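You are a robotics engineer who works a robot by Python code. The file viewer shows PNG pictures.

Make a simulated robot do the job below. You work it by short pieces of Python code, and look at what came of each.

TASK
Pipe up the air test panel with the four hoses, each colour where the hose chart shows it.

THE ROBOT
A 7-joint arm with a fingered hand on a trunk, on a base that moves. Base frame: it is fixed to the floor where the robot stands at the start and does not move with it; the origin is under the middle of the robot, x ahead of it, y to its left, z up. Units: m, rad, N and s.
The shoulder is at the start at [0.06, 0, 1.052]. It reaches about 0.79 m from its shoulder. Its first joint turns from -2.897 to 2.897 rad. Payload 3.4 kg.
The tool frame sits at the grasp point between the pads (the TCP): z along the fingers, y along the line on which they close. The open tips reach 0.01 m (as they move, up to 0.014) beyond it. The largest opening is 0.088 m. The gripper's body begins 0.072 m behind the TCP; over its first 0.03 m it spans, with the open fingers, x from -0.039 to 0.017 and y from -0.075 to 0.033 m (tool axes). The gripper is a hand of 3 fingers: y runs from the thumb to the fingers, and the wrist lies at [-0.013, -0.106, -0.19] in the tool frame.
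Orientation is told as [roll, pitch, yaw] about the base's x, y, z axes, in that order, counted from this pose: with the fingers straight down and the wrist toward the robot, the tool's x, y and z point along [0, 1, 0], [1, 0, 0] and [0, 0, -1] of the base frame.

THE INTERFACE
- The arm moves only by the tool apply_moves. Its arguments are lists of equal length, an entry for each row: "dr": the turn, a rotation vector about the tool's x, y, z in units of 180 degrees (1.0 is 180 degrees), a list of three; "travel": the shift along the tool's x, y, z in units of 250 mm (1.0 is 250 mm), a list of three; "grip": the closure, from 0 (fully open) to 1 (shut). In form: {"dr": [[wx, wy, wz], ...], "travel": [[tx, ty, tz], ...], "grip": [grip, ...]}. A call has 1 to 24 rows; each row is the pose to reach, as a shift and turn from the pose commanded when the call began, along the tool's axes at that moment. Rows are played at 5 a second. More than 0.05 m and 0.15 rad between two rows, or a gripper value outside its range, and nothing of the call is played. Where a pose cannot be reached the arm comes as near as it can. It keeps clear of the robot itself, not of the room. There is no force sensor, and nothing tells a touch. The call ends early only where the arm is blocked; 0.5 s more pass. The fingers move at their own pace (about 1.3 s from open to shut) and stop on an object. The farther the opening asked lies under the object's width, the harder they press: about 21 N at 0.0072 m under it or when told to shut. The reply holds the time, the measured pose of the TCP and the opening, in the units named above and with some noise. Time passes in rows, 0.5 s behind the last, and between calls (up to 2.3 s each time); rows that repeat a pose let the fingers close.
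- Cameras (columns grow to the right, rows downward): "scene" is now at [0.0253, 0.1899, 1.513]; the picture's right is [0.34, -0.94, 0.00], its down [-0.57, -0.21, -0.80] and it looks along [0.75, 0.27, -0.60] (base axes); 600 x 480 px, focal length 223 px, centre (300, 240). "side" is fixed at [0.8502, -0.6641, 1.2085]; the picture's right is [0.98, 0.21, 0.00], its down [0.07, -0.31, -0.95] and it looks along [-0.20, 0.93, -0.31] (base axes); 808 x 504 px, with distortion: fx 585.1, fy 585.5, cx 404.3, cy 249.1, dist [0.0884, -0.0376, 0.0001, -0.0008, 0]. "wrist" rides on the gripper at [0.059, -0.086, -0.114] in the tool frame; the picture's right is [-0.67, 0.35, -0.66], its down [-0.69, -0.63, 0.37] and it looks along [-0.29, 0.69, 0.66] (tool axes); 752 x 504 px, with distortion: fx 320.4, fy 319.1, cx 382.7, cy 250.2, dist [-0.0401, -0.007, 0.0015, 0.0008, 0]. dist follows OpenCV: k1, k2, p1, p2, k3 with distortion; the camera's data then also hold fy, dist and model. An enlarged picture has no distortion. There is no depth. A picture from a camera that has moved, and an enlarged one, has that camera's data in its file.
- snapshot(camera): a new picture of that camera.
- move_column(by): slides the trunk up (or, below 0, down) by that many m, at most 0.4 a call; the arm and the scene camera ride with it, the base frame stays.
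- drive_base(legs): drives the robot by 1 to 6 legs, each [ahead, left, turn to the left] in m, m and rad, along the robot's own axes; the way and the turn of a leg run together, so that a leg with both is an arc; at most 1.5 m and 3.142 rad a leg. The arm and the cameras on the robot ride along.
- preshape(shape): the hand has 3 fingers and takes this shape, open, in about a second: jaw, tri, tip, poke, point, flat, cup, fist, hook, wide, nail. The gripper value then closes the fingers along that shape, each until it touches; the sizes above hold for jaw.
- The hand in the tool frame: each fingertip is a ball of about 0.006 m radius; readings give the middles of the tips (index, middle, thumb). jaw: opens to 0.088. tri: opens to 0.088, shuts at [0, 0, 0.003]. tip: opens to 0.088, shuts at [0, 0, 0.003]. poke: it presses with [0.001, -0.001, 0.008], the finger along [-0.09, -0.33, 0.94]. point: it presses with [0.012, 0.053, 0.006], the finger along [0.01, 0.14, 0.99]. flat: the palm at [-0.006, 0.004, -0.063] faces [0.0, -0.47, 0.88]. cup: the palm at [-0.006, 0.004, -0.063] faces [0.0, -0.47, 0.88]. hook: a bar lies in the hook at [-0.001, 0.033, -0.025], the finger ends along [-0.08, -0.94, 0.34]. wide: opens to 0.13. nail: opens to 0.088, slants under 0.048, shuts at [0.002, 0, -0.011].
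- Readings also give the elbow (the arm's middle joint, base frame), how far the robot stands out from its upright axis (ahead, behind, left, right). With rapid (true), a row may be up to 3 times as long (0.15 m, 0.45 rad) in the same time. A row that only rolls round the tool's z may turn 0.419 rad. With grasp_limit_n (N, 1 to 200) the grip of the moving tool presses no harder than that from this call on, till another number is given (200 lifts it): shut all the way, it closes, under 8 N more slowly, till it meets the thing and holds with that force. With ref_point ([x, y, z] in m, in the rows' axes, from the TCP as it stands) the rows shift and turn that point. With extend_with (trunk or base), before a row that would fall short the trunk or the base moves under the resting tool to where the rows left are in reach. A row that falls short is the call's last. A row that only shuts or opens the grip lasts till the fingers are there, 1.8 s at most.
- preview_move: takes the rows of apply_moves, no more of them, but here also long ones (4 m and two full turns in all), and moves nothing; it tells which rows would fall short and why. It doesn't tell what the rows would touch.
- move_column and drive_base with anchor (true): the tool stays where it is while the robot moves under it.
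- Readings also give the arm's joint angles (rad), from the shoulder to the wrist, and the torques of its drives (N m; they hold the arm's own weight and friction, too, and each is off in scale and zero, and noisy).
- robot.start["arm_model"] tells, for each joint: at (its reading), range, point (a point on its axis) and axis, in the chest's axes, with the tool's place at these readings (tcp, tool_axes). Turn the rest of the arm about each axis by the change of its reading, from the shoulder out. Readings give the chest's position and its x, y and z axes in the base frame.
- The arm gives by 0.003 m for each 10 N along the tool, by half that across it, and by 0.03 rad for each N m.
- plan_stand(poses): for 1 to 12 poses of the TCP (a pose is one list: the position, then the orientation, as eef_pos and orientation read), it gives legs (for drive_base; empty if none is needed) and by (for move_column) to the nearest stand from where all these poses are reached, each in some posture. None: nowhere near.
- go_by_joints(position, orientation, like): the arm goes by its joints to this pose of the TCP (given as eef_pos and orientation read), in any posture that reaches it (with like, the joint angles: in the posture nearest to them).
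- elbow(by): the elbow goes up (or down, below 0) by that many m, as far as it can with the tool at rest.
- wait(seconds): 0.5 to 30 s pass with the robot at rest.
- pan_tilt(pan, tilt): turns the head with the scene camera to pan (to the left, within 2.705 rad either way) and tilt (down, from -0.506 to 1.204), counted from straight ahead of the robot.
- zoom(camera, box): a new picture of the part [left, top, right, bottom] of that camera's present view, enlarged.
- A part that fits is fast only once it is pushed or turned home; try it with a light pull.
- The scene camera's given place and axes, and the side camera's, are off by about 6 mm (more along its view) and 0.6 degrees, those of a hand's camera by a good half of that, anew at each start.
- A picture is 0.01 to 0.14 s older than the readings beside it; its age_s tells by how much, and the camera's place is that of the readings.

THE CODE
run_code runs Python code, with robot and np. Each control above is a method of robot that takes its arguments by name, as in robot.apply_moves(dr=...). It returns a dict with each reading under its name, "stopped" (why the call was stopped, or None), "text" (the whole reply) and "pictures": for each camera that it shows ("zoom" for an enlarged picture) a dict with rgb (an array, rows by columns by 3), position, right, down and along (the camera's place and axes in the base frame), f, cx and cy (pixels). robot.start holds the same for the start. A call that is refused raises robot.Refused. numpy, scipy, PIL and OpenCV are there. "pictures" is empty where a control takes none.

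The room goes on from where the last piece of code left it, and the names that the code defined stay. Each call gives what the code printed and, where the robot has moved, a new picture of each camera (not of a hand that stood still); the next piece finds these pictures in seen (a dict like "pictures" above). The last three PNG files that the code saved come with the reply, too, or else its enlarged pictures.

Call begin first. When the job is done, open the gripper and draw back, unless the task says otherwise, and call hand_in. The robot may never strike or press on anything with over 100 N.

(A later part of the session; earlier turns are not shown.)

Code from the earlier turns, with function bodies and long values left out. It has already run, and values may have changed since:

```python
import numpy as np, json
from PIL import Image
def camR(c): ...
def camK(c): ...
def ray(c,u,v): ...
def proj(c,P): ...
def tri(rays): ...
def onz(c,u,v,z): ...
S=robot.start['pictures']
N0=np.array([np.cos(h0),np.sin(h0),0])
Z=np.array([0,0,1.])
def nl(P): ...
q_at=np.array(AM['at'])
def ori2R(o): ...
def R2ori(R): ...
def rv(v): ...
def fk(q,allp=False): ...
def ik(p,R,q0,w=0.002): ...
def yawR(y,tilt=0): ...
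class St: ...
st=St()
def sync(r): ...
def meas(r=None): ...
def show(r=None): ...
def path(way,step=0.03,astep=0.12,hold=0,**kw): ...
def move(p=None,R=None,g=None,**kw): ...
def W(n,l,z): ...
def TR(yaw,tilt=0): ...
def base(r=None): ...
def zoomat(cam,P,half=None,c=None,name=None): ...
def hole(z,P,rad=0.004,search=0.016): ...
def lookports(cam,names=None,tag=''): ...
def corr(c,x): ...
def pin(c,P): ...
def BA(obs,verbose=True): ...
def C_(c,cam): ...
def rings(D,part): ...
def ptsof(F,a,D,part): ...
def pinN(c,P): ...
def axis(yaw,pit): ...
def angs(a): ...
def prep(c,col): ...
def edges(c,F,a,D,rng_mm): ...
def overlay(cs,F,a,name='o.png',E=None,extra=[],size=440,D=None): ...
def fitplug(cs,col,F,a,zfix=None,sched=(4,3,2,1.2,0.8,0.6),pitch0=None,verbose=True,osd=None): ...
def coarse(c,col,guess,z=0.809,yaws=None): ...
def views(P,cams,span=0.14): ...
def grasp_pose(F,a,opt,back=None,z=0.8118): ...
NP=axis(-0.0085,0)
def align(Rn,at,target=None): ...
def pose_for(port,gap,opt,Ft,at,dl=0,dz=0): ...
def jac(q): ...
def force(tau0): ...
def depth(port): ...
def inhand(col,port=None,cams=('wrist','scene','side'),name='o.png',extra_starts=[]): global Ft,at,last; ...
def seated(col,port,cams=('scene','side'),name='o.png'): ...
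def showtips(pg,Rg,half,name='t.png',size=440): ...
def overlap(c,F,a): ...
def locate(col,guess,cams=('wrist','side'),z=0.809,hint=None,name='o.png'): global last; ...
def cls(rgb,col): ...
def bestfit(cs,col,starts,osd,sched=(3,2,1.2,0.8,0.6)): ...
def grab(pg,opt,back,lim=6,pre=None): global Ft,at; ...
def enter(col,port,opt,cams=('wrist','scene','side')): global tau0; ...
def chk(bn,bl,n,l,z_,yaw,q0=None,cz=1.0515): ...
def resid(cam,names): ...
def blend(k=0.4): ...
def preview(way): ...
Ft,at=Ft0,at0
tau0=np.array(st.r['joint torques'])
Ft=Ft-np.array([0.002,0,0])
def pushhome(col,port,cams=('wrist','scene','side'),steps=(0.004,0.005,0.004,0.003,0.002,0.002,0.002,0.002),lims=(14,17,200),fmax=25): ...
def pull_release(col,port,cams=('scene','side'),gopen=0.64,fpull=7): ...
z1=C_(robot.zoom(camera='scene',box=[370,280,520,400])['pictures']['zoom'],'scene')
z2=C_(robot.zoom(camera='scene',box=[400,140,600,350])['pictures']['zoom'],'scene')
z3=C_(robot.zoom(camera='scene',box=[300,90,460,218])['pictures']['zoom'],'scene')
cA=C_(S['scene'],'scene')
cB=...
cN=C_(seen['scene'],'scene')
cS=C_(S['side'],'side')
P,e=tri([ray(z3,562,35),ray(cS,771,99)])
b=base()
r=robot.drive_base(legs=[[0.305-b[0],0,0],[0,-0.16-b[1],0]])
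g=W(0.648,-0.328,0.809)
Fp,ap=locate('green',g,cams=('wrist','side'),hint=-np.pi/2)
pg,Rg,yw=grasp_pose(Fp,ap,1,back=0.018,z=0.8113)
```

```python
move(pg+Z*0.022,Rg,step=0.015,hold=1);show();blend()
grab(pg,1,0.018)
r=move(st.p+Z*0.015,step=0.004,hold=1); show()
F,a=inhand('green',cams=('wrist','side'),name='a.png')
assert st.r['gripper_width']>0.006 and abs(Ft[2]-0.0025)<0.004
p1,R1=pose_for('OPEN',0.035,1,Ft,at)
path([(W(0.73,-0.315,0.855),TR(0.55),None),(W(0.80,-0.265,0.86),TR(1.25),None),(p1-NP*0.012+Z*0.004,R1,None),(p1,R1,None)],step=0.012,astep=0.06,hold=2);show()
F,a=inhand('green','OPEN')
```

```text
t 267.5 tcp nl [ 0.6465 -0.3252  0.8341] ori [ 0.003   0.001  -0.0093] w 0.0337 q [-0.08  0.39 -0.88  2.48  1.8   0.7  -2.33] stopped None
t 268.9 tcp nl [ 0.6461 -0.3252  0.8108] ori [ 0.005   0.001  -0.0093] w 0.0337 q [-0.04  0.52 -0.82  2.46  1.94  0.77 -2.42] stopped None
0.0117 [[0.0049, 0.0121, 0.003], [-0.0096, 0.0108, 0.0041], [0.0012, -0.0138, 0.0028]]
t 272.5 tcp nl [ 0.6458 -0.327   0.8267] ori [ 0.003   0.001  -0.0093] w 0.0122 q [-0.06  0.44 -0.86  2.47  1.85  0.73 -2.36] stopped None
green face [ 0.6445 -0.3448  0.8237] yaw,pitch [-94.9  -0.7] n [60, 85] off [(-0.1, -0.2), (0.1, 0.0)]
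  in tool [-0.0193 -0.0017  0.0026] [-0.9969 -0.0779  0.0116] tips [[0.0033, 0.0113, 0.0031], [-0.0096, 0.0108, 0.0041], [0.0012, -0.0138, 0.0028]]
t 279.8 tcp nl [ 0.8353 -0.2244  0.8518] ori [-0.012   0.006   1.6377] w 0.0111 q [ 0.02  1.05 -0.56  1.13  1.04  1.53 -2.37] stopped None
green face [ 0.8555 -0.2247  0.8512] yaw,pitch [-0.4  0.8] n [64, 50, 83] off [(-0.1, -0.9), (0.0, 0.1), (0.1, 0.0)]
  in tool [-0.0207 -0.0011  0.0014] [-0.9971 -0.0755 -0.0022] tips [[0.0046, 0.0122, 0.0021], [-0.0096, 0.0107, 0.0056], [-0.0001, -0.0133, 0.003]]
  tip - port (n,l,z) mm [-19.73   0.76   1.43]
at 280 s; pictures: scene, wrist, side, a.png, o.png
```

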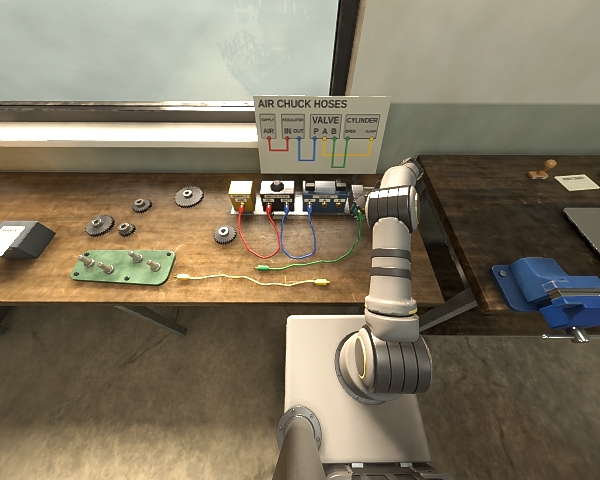

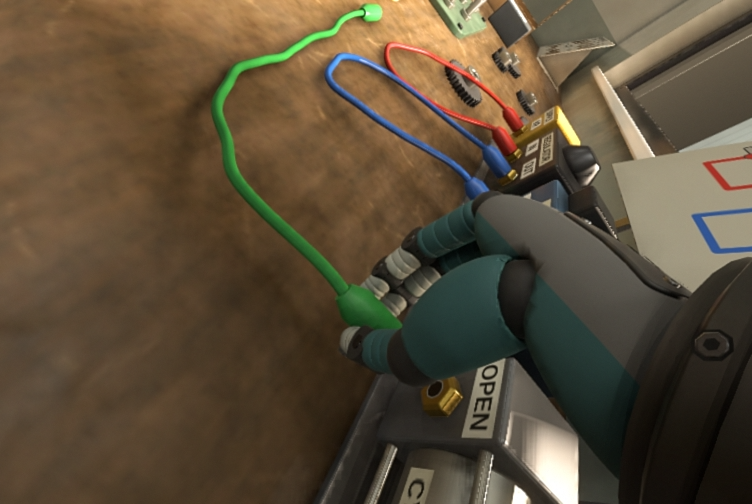

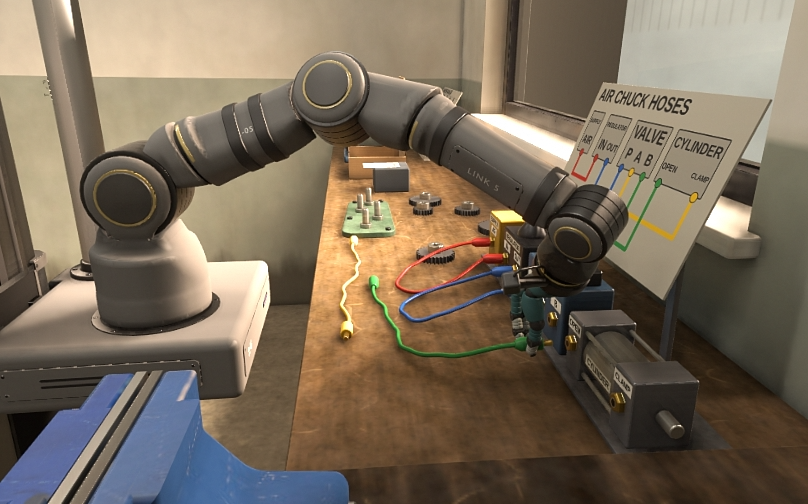

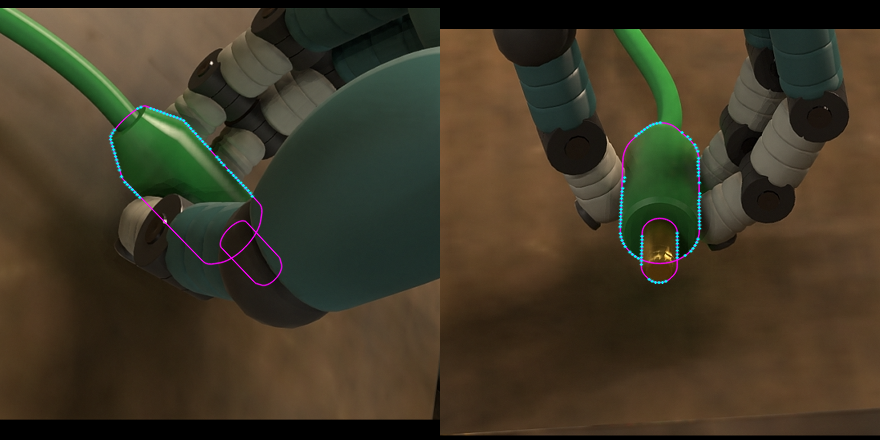

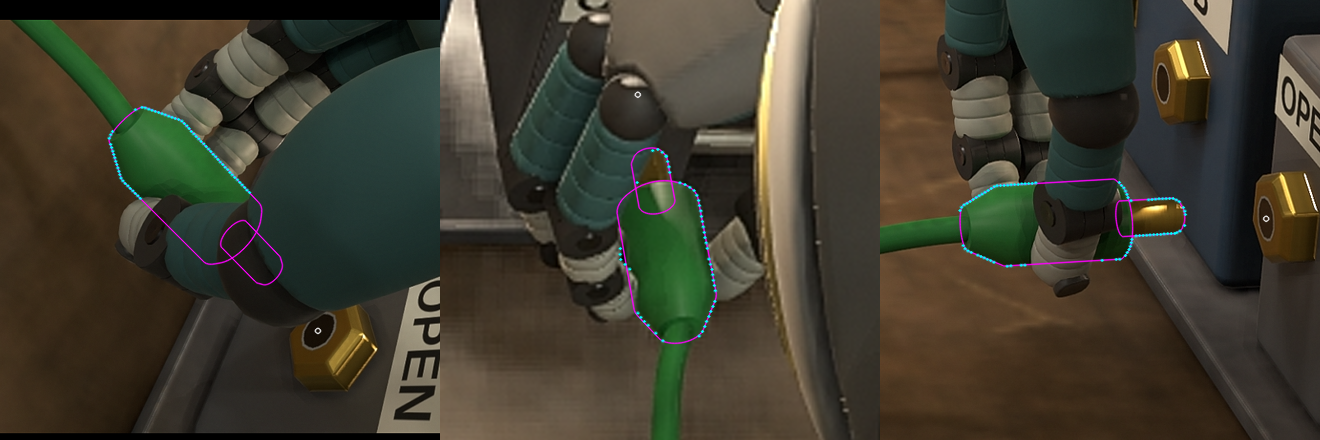

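```python
p1,R1=pose_for('OPEN',0.0185,1,Ft,at)
r=preview([(p1,R1),(p1+NP*0.04,R1)])
assert r['text'].startswith('every')
enter('green','OPEN',1);show()
assert 0.001<depth('OPEN')<0.005
pushhome('green','OPEN',steps=(0.004,0.005,0.004,0.003,0.002,0.002),lims=(14,17,200))
show()
```

```text
every row is in reach
fingertips at the last pose, as now bent (base frame): [[0.907, 0.067, 0.847], [0.921, 0.071, 0.845], [0.921, 0.046, 0.847]]
green face [ 0.8704 -0.2261  0.8501] yaw,pitch [-1.  2.] n [62, 58, 81] off [(0.4, 0.5), (0.2, 0.3), (-0.1, -0.0)]
  in tool [-0.0202 -0.0016  0.0012] [-0.9958 -0.084  -0.0371] tips [[0.0046, 0.0122, 0.0021], [-0.0081, 0.0116, 0.0044], [0.0008, -0.0144, 0.0025]]
  tip - port (n,l,z) mm [-4.88 -0.64  0.63]
green face [ 0.8707 -0.226   0.8506] yaw,pitch [-0.5  0.1] n [61, 55, 83] off [(0.1, -0.2), (-0.3, 0.2), (0.1, -0.0)]
  in tool [-0.0202 -0.002   0.0006] [-0.9957 -0.0845 -0.0386] tips [[0.0046, 0.0122, 0.0021], [-0.009, 0.0093, 0.0041], [0.0008, -0.0144, 0.0025]]
  tip - port (n,l,z) mm [-4.52 -0.44  0.68]
green face [ 0.8712 -0.2259  0.8501] yaw,pitch [-0.4 -0. ] n [63, 59, 81] off [(-0.2, 1.1), (-0.5, 0.4), (-0.1, -0.1)]
  in tool [-0.0206 -0.0024  0.0004] [-0.9958 -0.0833 -0.0384] tips [[0.0046, 0.0122, 0.0021], [-0.009, 0.0093, 0.0041], [0.0008, -0.0144, 0.0025]]
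  tip - port (n,l,z) mm [-4.03 -0.34  0.18]
force [1.3 0.1 0.4]
green face [ 0.8781 -0.2253  0.8496] yaw,pitch [-0.9  0.7] n [59, 53, 80] off [(-0.4, 0.5), (-0.4, 0.3), (0.0, -0.1)]
  in tool [-0.0205 -0.0021  0.0007] [-0.9945 -0.0916 -0.0513] tips [[0.0046, 0.0122, 0.0021], [-0.009, 0.0093, 0.0041], [0.0002, -0.0132, 0.0028]]
  tip - port (n,l,z) mm [ 2.89  0.2  -0.18]
t 283.4 tcp nl [ 0.8587 -0.2247  0.8504] ori [0.038  0.001  1.6477] w 0.0118 q [ 0.09  1.2  -0.53  0.83  1.04  1.63 -2.22] stopped None
force [ 4.1 -0.5  1.4]
green face [ 0.8797 -0.2249  0.8503] yaw,pitch [-2.8 -1.8] n [60, 48, 76] off [(0.1, 0.4), (-0.4, 0.3), (-0.0, -0.0)]
  in tool [-0.0181 -0.0015  0.0001] [-0.9922 -0.1247 -0.0077] tips [[0.0064, 0.011, 0.0031], [-0.009, 0.0093, 0.0041], [0.0016, -0.0117, 0.0014]]
  tip - port (n,l,z) mm [ 4.4   0.1  -0.06]
force [7.5 0.3 2.5]
green face [ 0.8833 -0.2248  0.8502] yaw,pitch [-2.2 -2.3] n [62, 52, 62] off [(0.5, -0.1), (-0.1, 0.2), (-0.0, 0.0)]
  in tool [-0.0167 -0.0012  0.0002] [-0.9935 -0.114   0.0021] tips [[0.0067, 0.0105, 0.003], [-0.0098, 0.0091, 0.004], [0.0016, -0.0117, 0.0014]]
  tip - port (n,l,z) mm [ 8.    0.44 -0.3 ]
force [14.3 -1.4  3.3]
green face [ 0.8848 -0.2252  0.8501] yaw,pitch [-2.4 -1.2] n [63, 49, 65] off [(-0.2, -0.2), (-0.6, 0.1), (0.1, -0.0)]
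  in tool [-0.0142 -0.0014  0.0001] [-0.9929 -0.1179 -0.0177] tips [[0.0047, 0.0106, 0.0023], [-0.0097, 0.0084, 0.0045], [0.0013, -0.0113, 0.002]]
  tip - port (n,l,z) mm [ 9.5   0.02 -0.13]
force [11.6  0.2  2.9]
green face [ 0.8884 -0.2251  0.8497] yaw,pitch [-1.2 -0.6] n [60, 59, 59] off [(0.9, 0.9), (-0.2, 0.2), (-0.2, -0.0)]
  in tool [-0.0148 -0.0013 -0.0003] [-0.9949 -0.097  -0.0288] tips [[0.0071, 0.0107, 0.0027], [-0.0087, 0.009, 0.0035], [0.002, -0.0114, 0.0021]]
  tip - port (n,l,z) mm [13.12  0.45 -0.36]
force [12.   0.5  2.5]
green face [ 0.889  -0.2249  0.8498] yaw,pitch [-1.3 -0. ] n [65, 68, 60] off [(0.7, -1.3), (0.1, 0.2), (0.1, 0.1)]
  in tool [-0.0134 -0.001  -0.0009] [-0.9944 -0.0985 -0.038 ] tips [[0.0071, 0.0107, 0.0027], [-0.0086, 0.0084, 0.0037], [0.002, -0.0114, 0.0021]]
  tip - port (n,l,z) mm [13.78  0.62 -0.17]
t 289.9 tcp nl [ 0.874  -0.2254  0.8481] ori [ 0.045  -0.002   1.6487] w 0.0091 q [ 0.15  1.32 -0.51  0.59  1.05  1.68 -2.11] stopped None
at 290 s; pictures: scene, wrist, side, a.png, b.png, c.png
```

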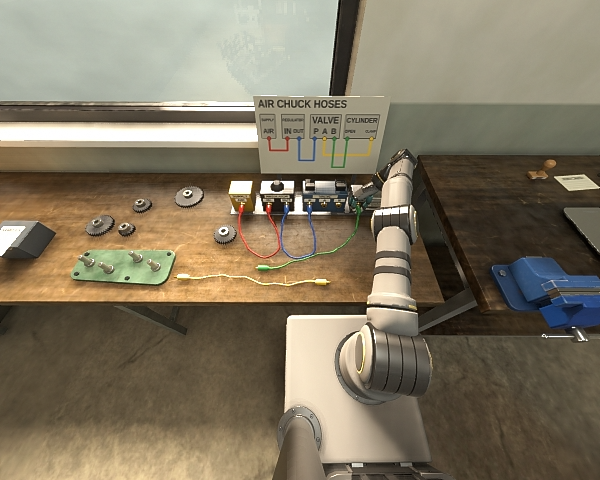

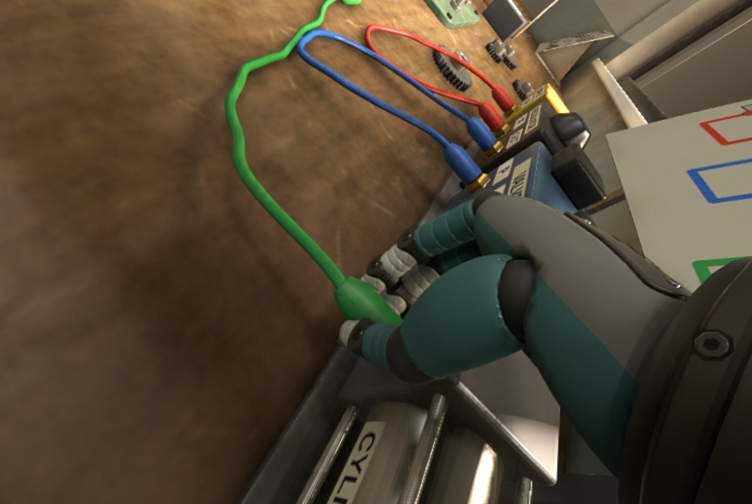

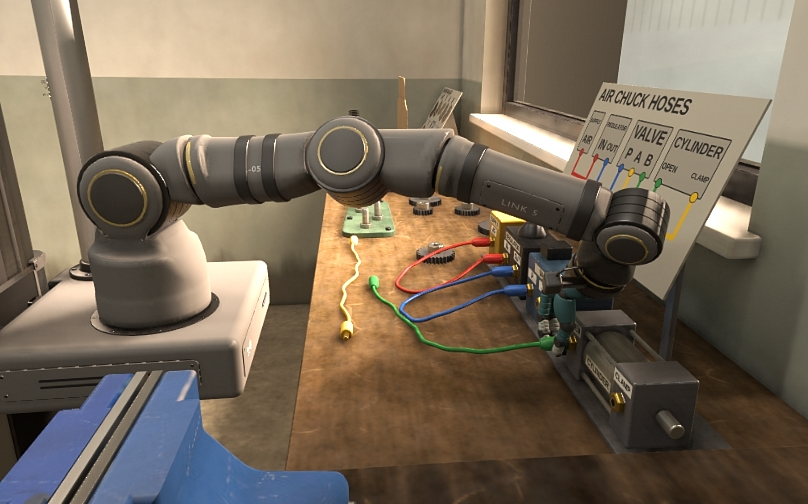

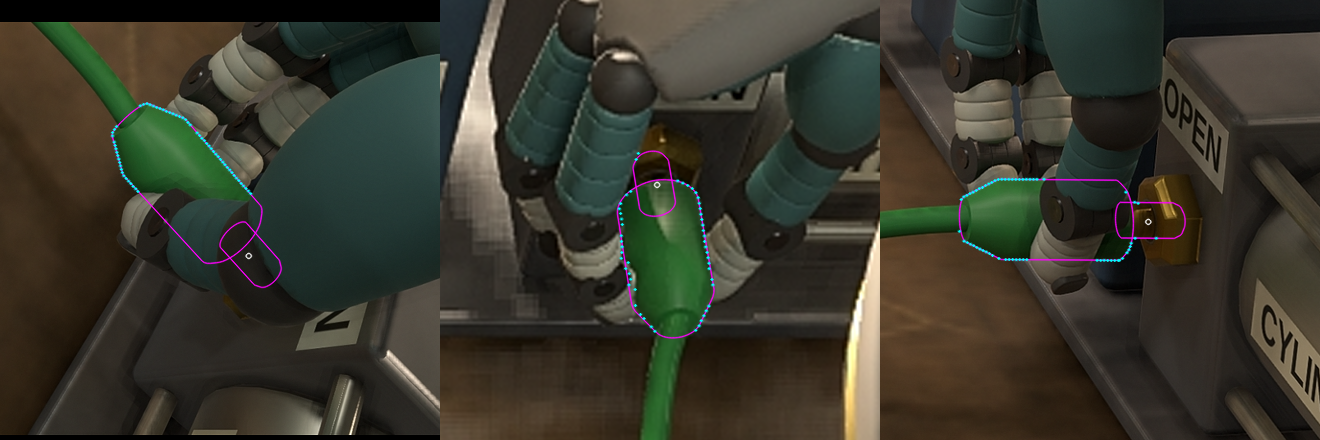

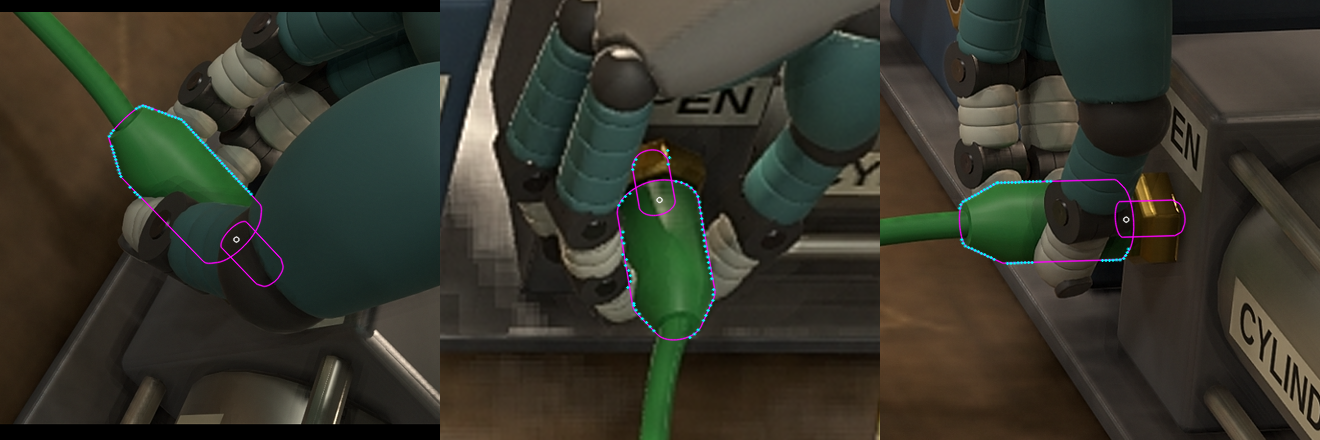

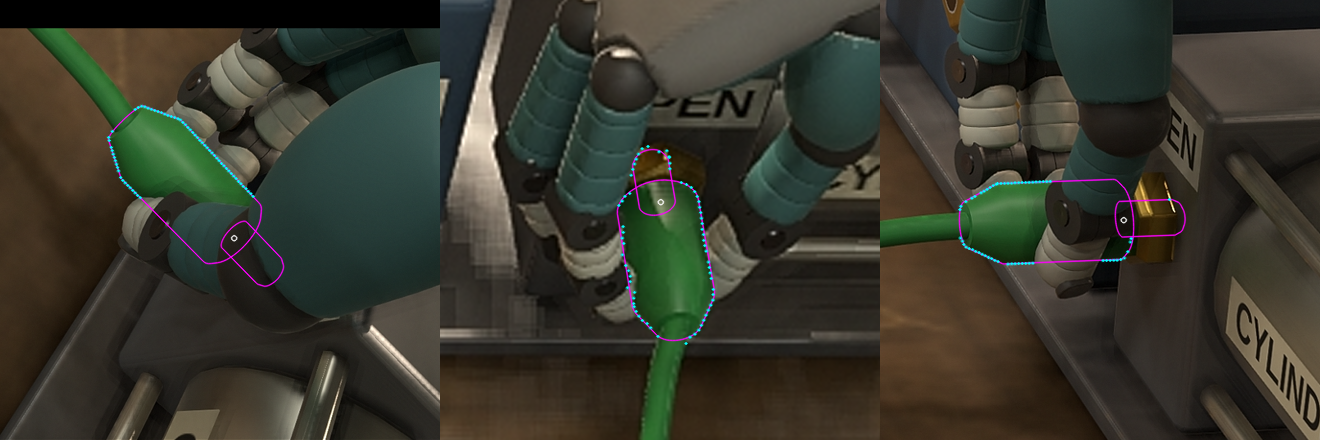

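```python
def bottom(col,port,cams=('wrist','scene','side'),target=18):
    for i in range(3):
        move(st.p+NP*0.0018,step=0.002,hold=1);fo=force(tau0);print('force',fo)
        F,a=inhand(col,port,cams,name='c.png')
        if fo[0]>target: break
bottom('green','OPEN')
pull_release('green','OPEN')
```

```text
force [15.5  1.   2.9]
green face [ 0.8896 -0.2254  0.8497] yaw,pitch [-0.9  0.2] n [65, 62, 58] off [(-1.1, 1.1), (-0.5, -0.0), (-0.0, -0.2)]
  in tool [-0.0121 -0.0014 -0.0008] [-0.9949 -0.0919 -0.0416] tips [[0.0071, 0.0107, 0.0027], [-0.0086, 0.0084, 0.0037], [0.002, -0.0114, 0.0021]]
  tip - port (n,l,z) mm [14.31  0.15 -0.16]
force [17.2  0.8  5.2]
green face [ 0.8898 -0.225   0.8497] yaw,pitch [-0.4 -0.1] n [65, 62, 57] off [(0.1, -0.0), (0.1, 0.1), (-0.0, -0.0)]
  in tool [-0.0106 -0.0008 -0.0007] [-0.9959 -0.0827 -0.0369] tips [[0.0061, 0.0112, 0.0041], [-0.0088, 0.0088, 0.0035], [0.0035, -0.011, 0.0022]]
  tip - port (n,l,z) mm [14.55  0.72 -0.25]
force [21.8 -0.7  5.5]
green face [ 0.8896 -0.2253  0.8499] yaw,pitch [-0.9 -0.1] n [67, 57, 52] off [(-0.2, -0.5), (-0.2, 0.1), (0.1, 0.0)]
  in tool [-0.0086 -0.001  -0.0008] [-0.9952 -0.0908 -0.0361] tips [[0.0061, 0.0112, 0.0041], [-0.0087, 0.0105, 0.0035], [0.0066, -0.0098, 0.002]]
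  tip - port (n,l,z) mm [14.34  0.28 -0.1 ]
pull 0.008 [-2.1  3.3  5.1]
pull 0.011 [-7.7  2.4  3. ]
green face [ 0.8896 -0.225   0.8498] yaw,pitch [-1.8 -0.8] n [64, 52] off [(0.1, 0.1), (0.0, -0.0)]
   OPEN face - port mm [ 0.36  0.67 -0.11]
green face [ 0.8896 -0.225   0.8498] yaw,pitch [-2.2 -0.4] n [55, 100] off [(-0.1, 0.2), (0.0, -0.0)]
   OPEN face - port mm [ 0.31  0.65 -0.09]
at 299 s; pictures: scene, wrist, side, c.png, a.png, b.png
```

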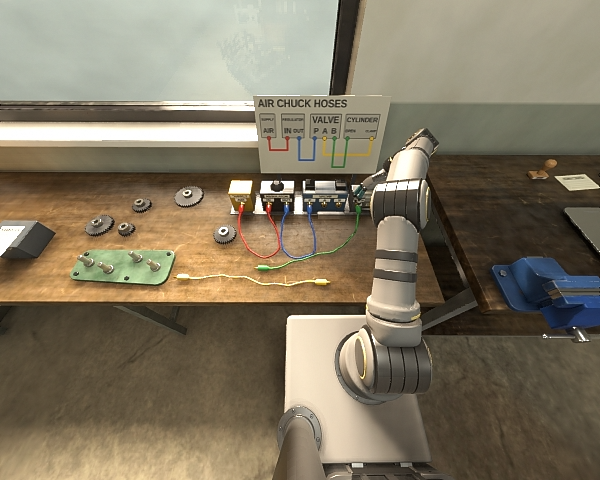

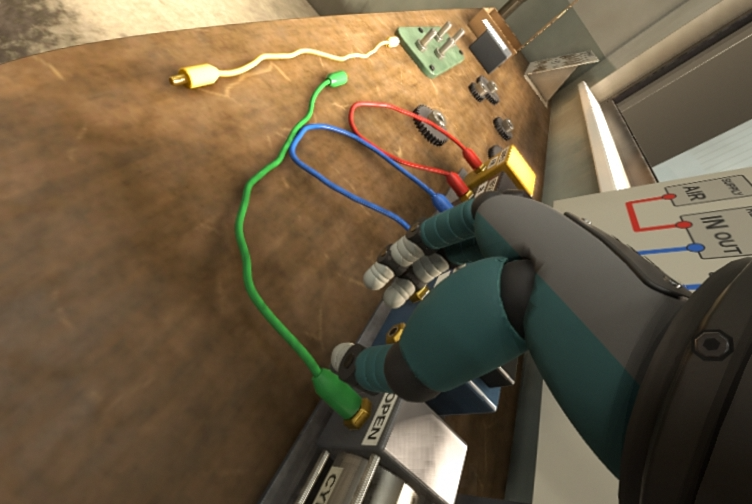

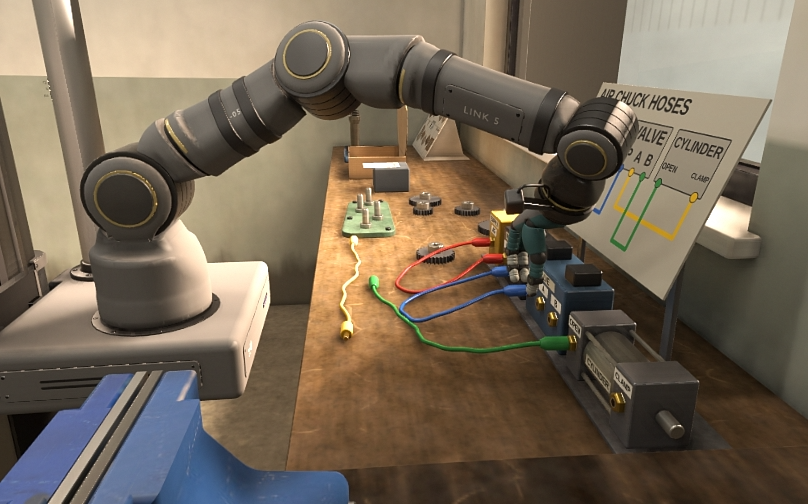

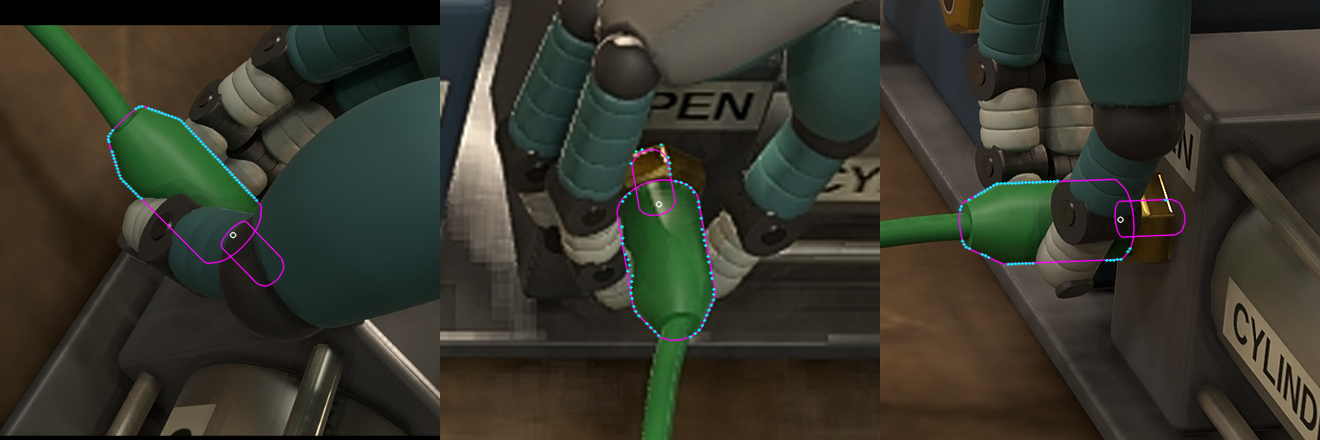

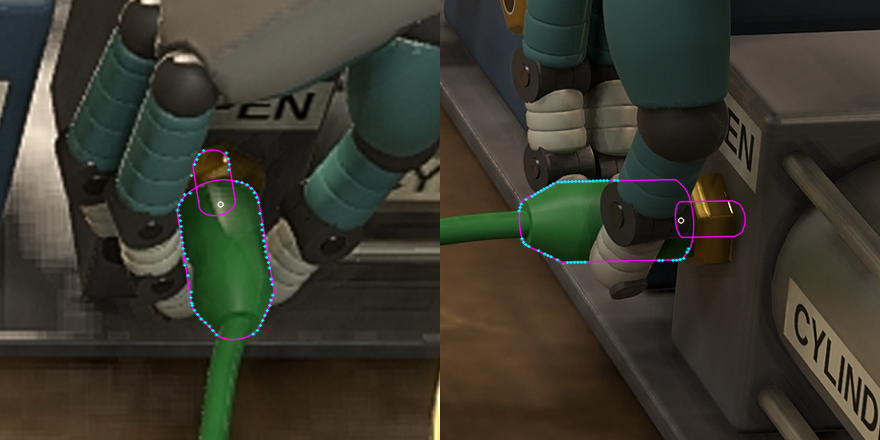

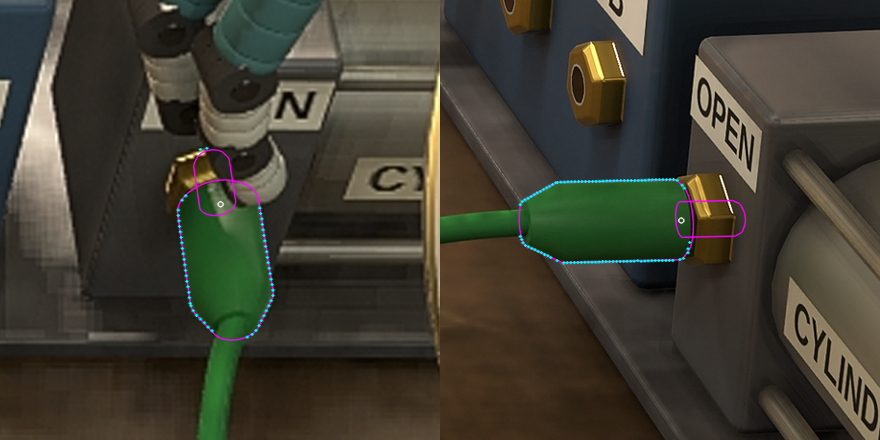

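```python
move(W(0.76,-0.15,0.98),TR(0.5));show()
b=base()
r=robot.drive_base(legs=[[0,-0.10-b[1],0],[0.318-b[0],0,0]]); sync(r); b=base();print(b)
c=C_(robot.snapshot(camera='scene')['pictures']['scene'],'scene')
g=W(0.652,0.118,0.809)
for q0 in (q_at,np.array([-0.9,0.4,-0.2,2.3,-1,0.4,1.]),np.array([-0.9,0.4,-0.2,2.3,0,-0.3,0.])):
    print(chk(b[0],b[1],0.652,0.118,0.811,0,q0),chk(b[0],b[1],0.652,0.118,0.88,0,q0))
print(chk(b[0],b[1],0.89,-0.153,0.853,-np.pi/2))
```

```text
t 302.0 tcp nl [ 0.7613 -0.1483  0.9794] ori [0.     0.004  0.5007] w 0.0316 q [-0.66  0.02 -0.84  2.13  0.76  0.6  -1.23] stopped None
[ 0.3241 -0.0998  0.0017]
(array([-0.38,  0.42,  0.53,  2.43, -1.8 ,  0.68,  2.5 ]), 0.0) (array([-0.55,  0.1 ,  0.36,  2.45, -1.31,  0.55,  2.05]), 0.0)
(array([-1.94,  0.7 , -1.03,  2.43, -0.42, -0.01,  1.55]), 0.0) (array([-1.05,  0.1 , -0.14,  2.45, -1.27,  0.51,  2.03]), 0.0)
(array([-1.14,  0.38, -0.24,  2.43,  1.41, -0.43, -0.55]), 0.0) (array([-2.29,  0.6 , -1.45,  2.45,  0.35,  0.22,  0.66]), 0.0)
(array([-0.53,  0.99, -0.67,  1.31, -0.11,  1.03,  1.73]), 0.0)
at 303 s; pictures: scene, wrist, side
```

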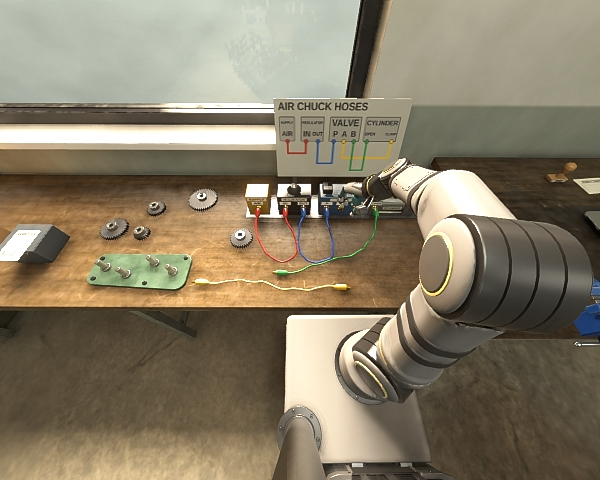

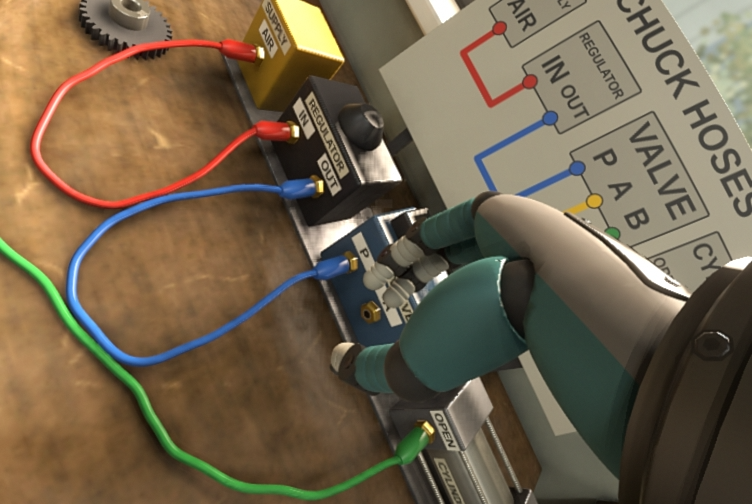

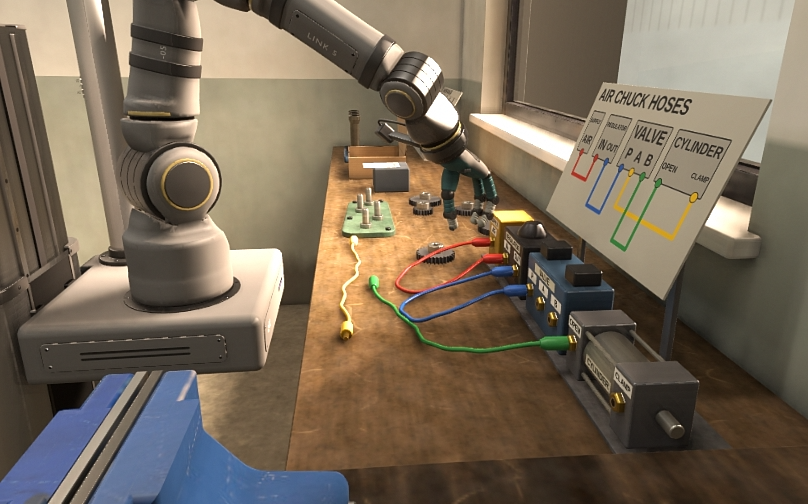

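```python
move(W(0.70,0.09,0.98),TR(0));show()
q,e=chk(b[0],b[1],0.68,0.11,0.94,0,np.array([-0.55,0.1,0.36,2.45,-1.31,0.55,2.05]));print(q,e)
r=robot.go_by_joints(position=W(0.68,0.11,0.94).tolist(),orientation=R2ori(TR(0)).tolist(),like=q.tolist());sync(r);show()
st.p=0.5*(st.p+W(0.68,0.11,0.94));st.R=TR(0)
move(g+Z*0.07+N0*0.018,TR(0),0.64);st.r=robot.wait(seconds=0.5);show();blend()
Fp,ap=locate('green',g,cams=('wrist','side'),hint=np.pi/2)
pg,Rg,yw=grasp_pose(Fp,ap,2,back=0.0145,z=0.8117);print(nl(pg),yw)
showtips(pg,Rg,0.022)
p1,R1=pose_for('B',0.03,2,np.array([0.0145,0,0.002]),np.array([1.,0,0]))
way=[(pg,Rg),(pg+Z*0.06,Rg),(W(0.71,0.03,0.90),TR(-0.5)),(W(0.78,-0.10,0.89),TR(-1.2)),(p1-NP*0.03+Z*0.02,R1),(p1,R1),(p1+NP*0.05,R1)]
r=preview(way)
```

```text
t 305.6 tcp nl [0.7005 0.0886 0.9789] ori [-0.001  -0.002  -0.0013] w 0.0316 q [-0.35 -0.14  0.31  2.3  -0.68  0.56  1.18] stopped None
[-0.53 -0.05  0.28  2.36 -0.93  0.55  1.55] 0.0
t 306.7 tcp nl [0.6798 0.1106 0.9412] ori [-0.002   0.     -0.0013] w 0.0316 q [-0.36 -0.05  0.42  2.35 -0.92  0.54  1.52] stopped None
t 309.3 tcp nl [0.6704 0.1185 0.8787] ori [-0.003  -0.001  -0.0013] w 0.0316 q [-0.4   0.15  0.44  2.4  -1.35  0.53  2.01] stopped None
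green face [0.6543 0.1344 0.8092] yaw,pitch [87.6 -0. ] n [127, 44] off [(0.1, -0.2), (-0.6, 1.0)]
[0.6537 0.1199 0.8117] -0.041947810584365364
every row is in reach
fingertips at the last pose, as now bent (base frame): [[0.911, 0.109, 0.848], [0.897, 0.104, 0.847], [0.893, 0.149, 0.849]]
at 309 s; pictures: scene, wrist, side, o.png, t.png
```

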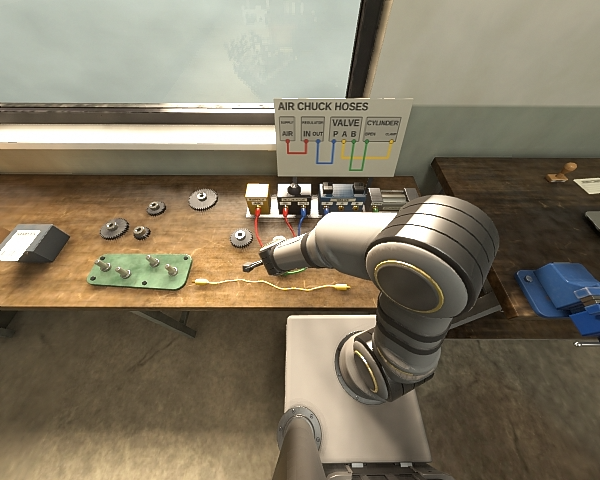

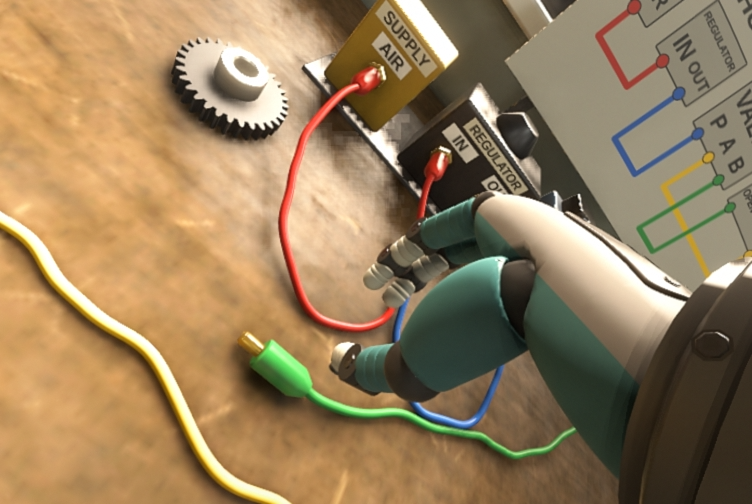

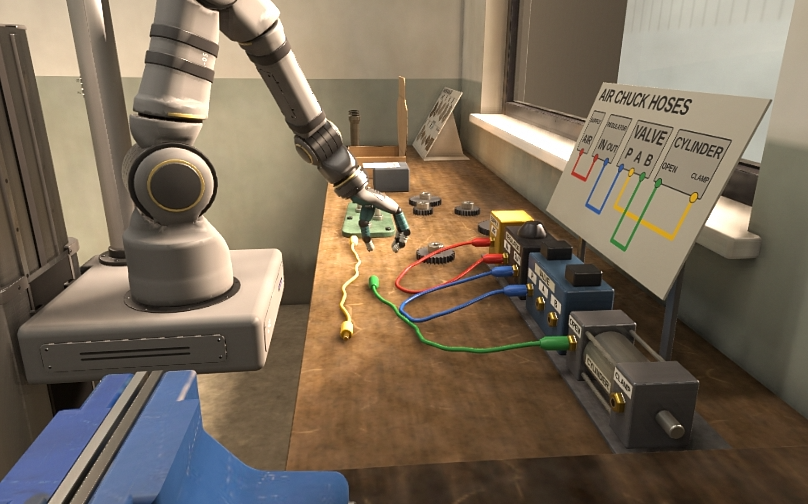

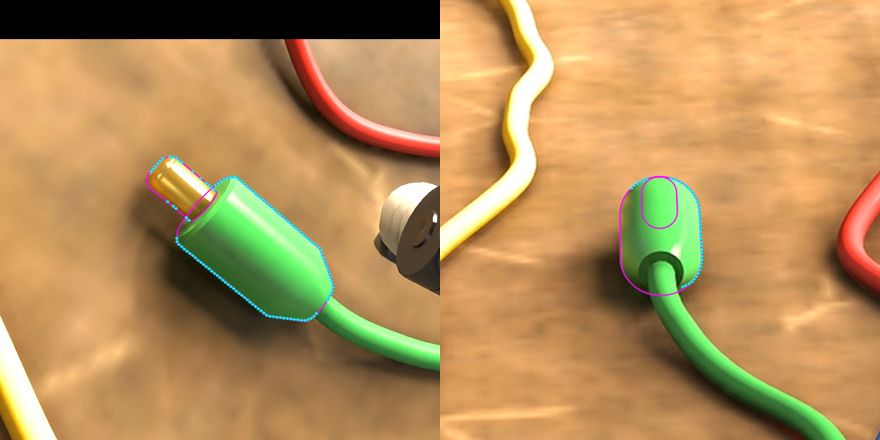

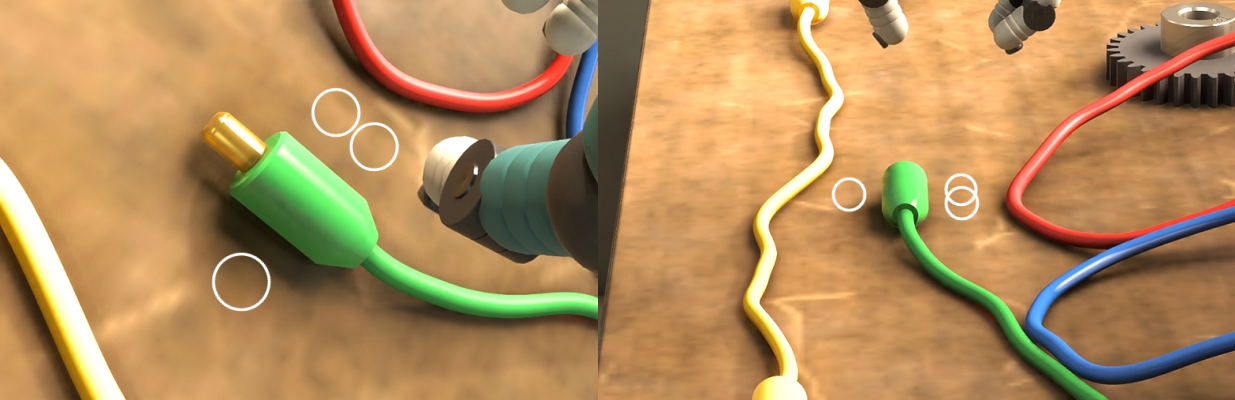

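```python
move(pg+Z*0.022,Rg,step=0.015,hold=1);show();blend()
grab(pg,2,0.0145)
r=move(st.p+Z*0.015,step=0.004,hold=1); show()
F,a=inhand('green',cams=('wrist','side'),name='a.png')
assert st.r['gripper_width']>0.006 and abs(Ft[2]-0.0025)<0.004
p1,R1=pose_for('B',0.035,2,Ft,at)
path([(W(0.665,0.105,0.87),TR(-0.15),None),(W(0.725,0.02,0.895),TR(-0.6),None),(W(0.785,-0.10,0.885),TR(-1.25),None)],step=0.013,astep=0.06);show()
path([(p1-NP*0.018+Z*0.01,R1,None),(p1,R1,None)],step=0.012,astep=0.06,hold=2);show()
F,a=inhand('green','B')
```

```text
t 310.6 tcp nl [0.6554 0.1189 0.835 ] ori [ 0.001  -0.002  -0.0433] w 0.0316 q [-0.47  0.31  0.42  2.42 -1.62  0.61  2.37] stopped None
t 311.9 tcp nl [0.6543 0.1197 0.8107] ori [ 0.     -0.002  -0.0413] w 0.0316 q [-0.49  0.41  0.4   2.41 -1.76  0.64  2.5 ] stopped None
0.0121 [[0.0047, 0.0124, 0.0024], [-0.0101, 0.0114, 0.004], [0.0005, -0.0134, 0.0017]]
t 315.0 tcp nl [0.6532 0.1188 0.8253] ori [ 0.001  -0.002  -0.0413] w 0.0126 q [-0.48  0.34  0.41  2.42 -1.67  0.62  2.42] stopped None
green face [0.6537 0.134  0.8236] yaw,pitch [84.2  0.7] n [55, 30] off [(0.9, -1.4), (-0.2, 0.1)]
  in tool [ 0.0142 -0.0006  0.0031] [ 0.9982  0.0585 -0.0113] tips [[0.0052, 0.0113, 0.003], [-0.0101, 0.0114, 0.004], [0.0005, -0.0134, 0.0017]]
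t 321.0 tcp nl [ 0.7851 -0.1009  0.884 ] ori [ 0.      0.001  -1.2513] w 0.0119 q [-0.13  0.41  0.13  1.98 -0.91  0.94  2.13] stopped None
t 323.1 tcp nl [ 0.842  -0.1547  0.8539] ori [-0.01    0.003  -1.5213] w 0.0125 q [-0.06  0.71  0.06  1.6  -0.81  1.06  2.11] stopped None
green face [ 0.8571 -0.1525  0.8513] yaw,pitch [-0.5  0.3] n [84, 54, 52] off [(0.2, 0.1), (-0.3, 0.0), (0.0, -0.1)]
  in tool [ 0.0164 -0.0012  0.0018] [ 0.9981  0.0587 -0.0163] tips [[0.0052, 0.0113, 0.003], [-0.0101, 0.0114, 0.004], [0.0005, -0.0134, 0.0017]]
  tip - port (n,l,z) mm [-18.76   0.7    1.41]
at 323 s; pictures: scene, wrist, side, a.png, o.png
```

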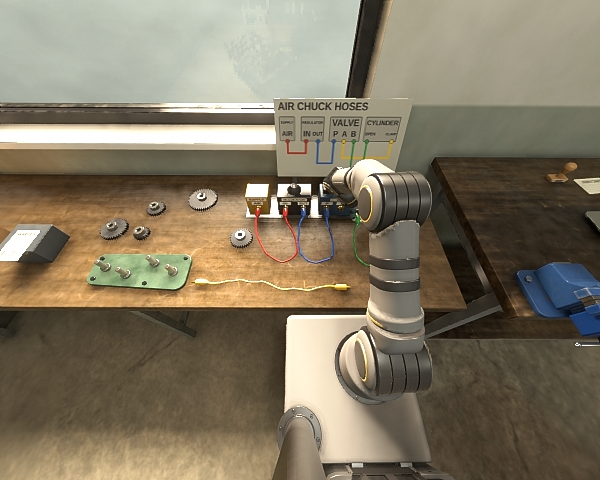

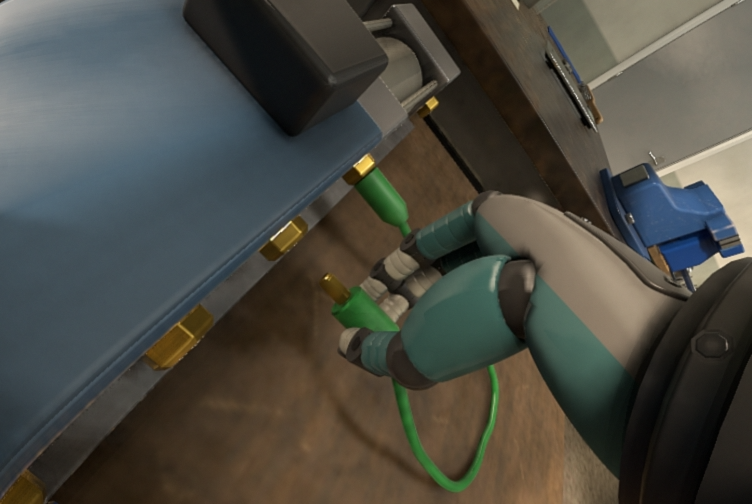

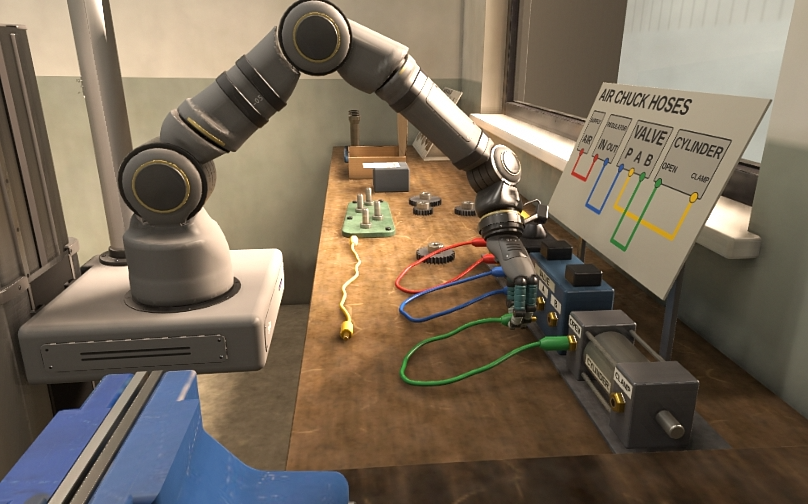

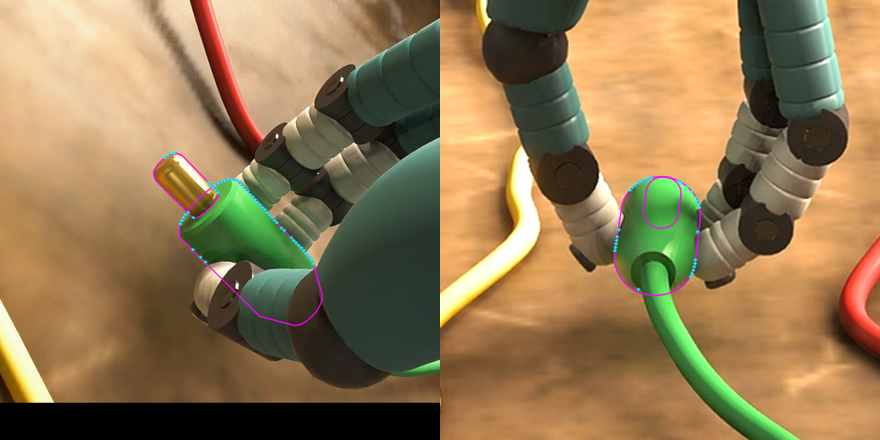

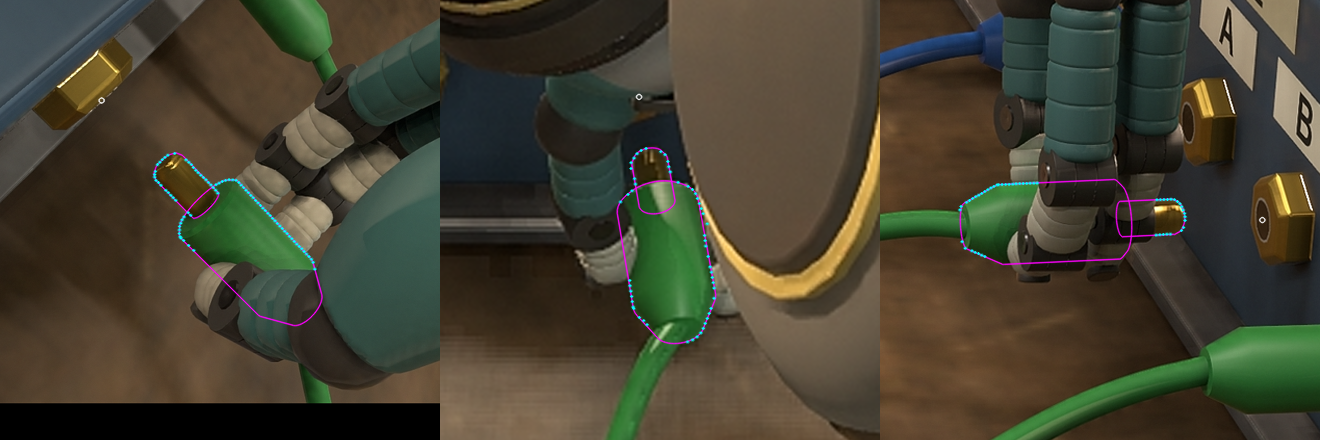

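```python
enter('green','B',2);show()
assert 0.001<depth('B')<0.005
pushhome('green','B',cams=('scene','side'),steps=(0.004,0.005,0.004,0.003,0.002,0.002),lims=(14,17,200))
show()
```

```text
green face [ 0.871  -0.154   0.8489] yaw,pitch [-0.5 -0.2] n [67, 25, 47] off [(0.7, 0.2), (-0.5, 0.1), (0.1, 0.0)]
  in tool [ 0.016  -0.0005  0.0028] [ 0.9982  0.0588 -0.0128] tips [[0.0052, 0.0113, 0.003], [-0.0101, 0.0114, 0.004], [0.0005, -0.0134, 0.0017]]
  tip - port (n,l,z) mm [-4.91 -0.71 -1.13]
green face [ 0.8715 -0.1526  0.8497] yaw,pitch [ 0.4 -0. ] n [69, 22, 50] off [(-0.0, 0.2), (-0.2, 0.2), (0.1, -0.1)]
  in tool [ 0.0162 -0.0012  0.003 ] [ 0.999   0.0432 -0.0122] tips [[0.0052, 0.0113, 0.003], [-0.0101, 0.0114, 0.004], [0.0005, -0.0134, 0.0017]]
  tip - port (n,l,z) mm [-4.38  0.91 -0.21]
green face [ 0.8709 -0.1535  0.8498] yaw,pitch [0.3 0.3] n [76, 20, 42] off [(0.5, 0.7), (-0.4, 0.1), (0.1, -0.1)]
  in tool [ 0.0157 -0.001   0.0032] [ 0.9994  0.0296 -0.0171] tips [[0.0052, 0.0113, 0.003], [-0.0101, 0.0114, 0.004], [-0.0011, -0.0155, 0.002]]
  tip - port (n,l,z) mm [-4.95 -0.   -0.08]
force [ 2.  -0.4 -0.1]
green face [ 0.8783 -0.1534  0.8499] yaw,pitch [-0.8  0.2] n [35, 15, 36] off [(0.3, 0.0), (-0.1, 0.4), (0.1, -0.0)]
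  in tool [ 0.0151 -0.0012  0.0032] [ 0.9986  0.0495 -0.0165] tips [[0.0052, 0.0113, 0.003], [-0.0101, 0.0114, 0.004], [-0.0002, -0.0137, 0.0014]]
  tip - port (n,l,z) mm [ 2.4  -0.08  0.04]
t 327.0 tcp nl [ 0.8625 -0.1557  0.8526] ori [-0.014  -0.001  -1.5353] w 0.0125 q [-0.05  0.79  0.06  1.46 -0.78  1.11  2.07] stopped None
force [6.1 0.6 0.1]
green face [ 0.8807 -0.1553  0.8512] yaw,pitch [-4.2  1.8] n [13, 35] off [(-0.0, 0.1), (0.0, -0.0)]
  in tool [0.0135 0.0006 0.0019] [ 0.9931  0.1085 -0.0438] tips [[0.0053, 0.0107, 0.0033], [-0.0096, 0.0101, 0.0036], [-0.0004, -0.0133, 0.0021]]
  tip - port (n,l,z) mm [ 4.84 -2.79  1.68]
force [8.2 1.7 0.3]
green face [ 0.8836 -0.1582  0.8523] yaw,pitch [-11.4   4.9] n [18, 33] off [(0.0, 0.1), (0.0, -0.0)]
  in tool [0.0112 0.0034 0.0008] [ 0.9682  0.2301 -0.098 ] tips [[0.0063, 0.0097, 0.0033], [-0.0086, 0.0098, 0.0024], [-0.0004, -0.0133, 0.0021]]
  tip - port (n,l,z) mm [ 7.44 -7.37  3.54]
force [14.1  1.2 -0.1]
green face [ 0.8856 -0.1545  0.8502] yaw,pitch [0.  1.2] n [12, 41] off [(0.0, -0.1), (-0.0, 0.0)]
  in tool [ 0.0094 -0.0004  0.0029] [ 0.9988  0.0341 -0.0337] tips [[0.0063, 0.0097, 0.0033], [-0.0095, 0.0107, 0.0023], [-0.0015, -0.013, 0.0019]]
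  tip - port (n,l,z) mm [ 9.7  -0.93  0.6 ]
force [17.1  1.5  0.5]
green face [ 0.8864 -0.1537  0.8499] yaw,pitch [1.1 0.9] n [12, 36] off [(0.0, -0.1), (-0.0, 0.0)]
  in tool [ 0.0072 -0.0014  0.0033] [ 0.9995  0.0149 -0.0272] tips [[0.0063, 0.0097, 0.0033], [-0.0095, 0.0103, 0.0032], [-0.0015, -0.013, 0.0019]]
  tip - port (n,l,z) mm [10.51  0.16  0.13]
force [15.2  0.5 -0.2]
green face [ 0.8902 -0.1535  0.85  ] yaw,pitch [0.5 1.6] n [10, 36] off [(0.0, -0.0), (-0.0, 0.0)]
  in tool [ 0.009  -0.0015  0.0032] [ 0.9989  0.0262 -0.0401] tips [[0.0063, 0.0097, 0.0033], [-0.0095, 0.0103, 0.0032], [-0.0015, -0.013, 0.0019]]
  tip - port (n,l,z) mm [14.29  0.22  0.45]
t 332.9 tcp nl [ 0.8749 -0.1556  0.8509] ori [-0.015   0.001  -1.5383] w 0.01 q [-0.03  0.85  0.09  1.36 -0.8   1.15  2.05] stopped None
at 333 s; pictures: scene, wrist, side, a.png, b.png, c.png
```

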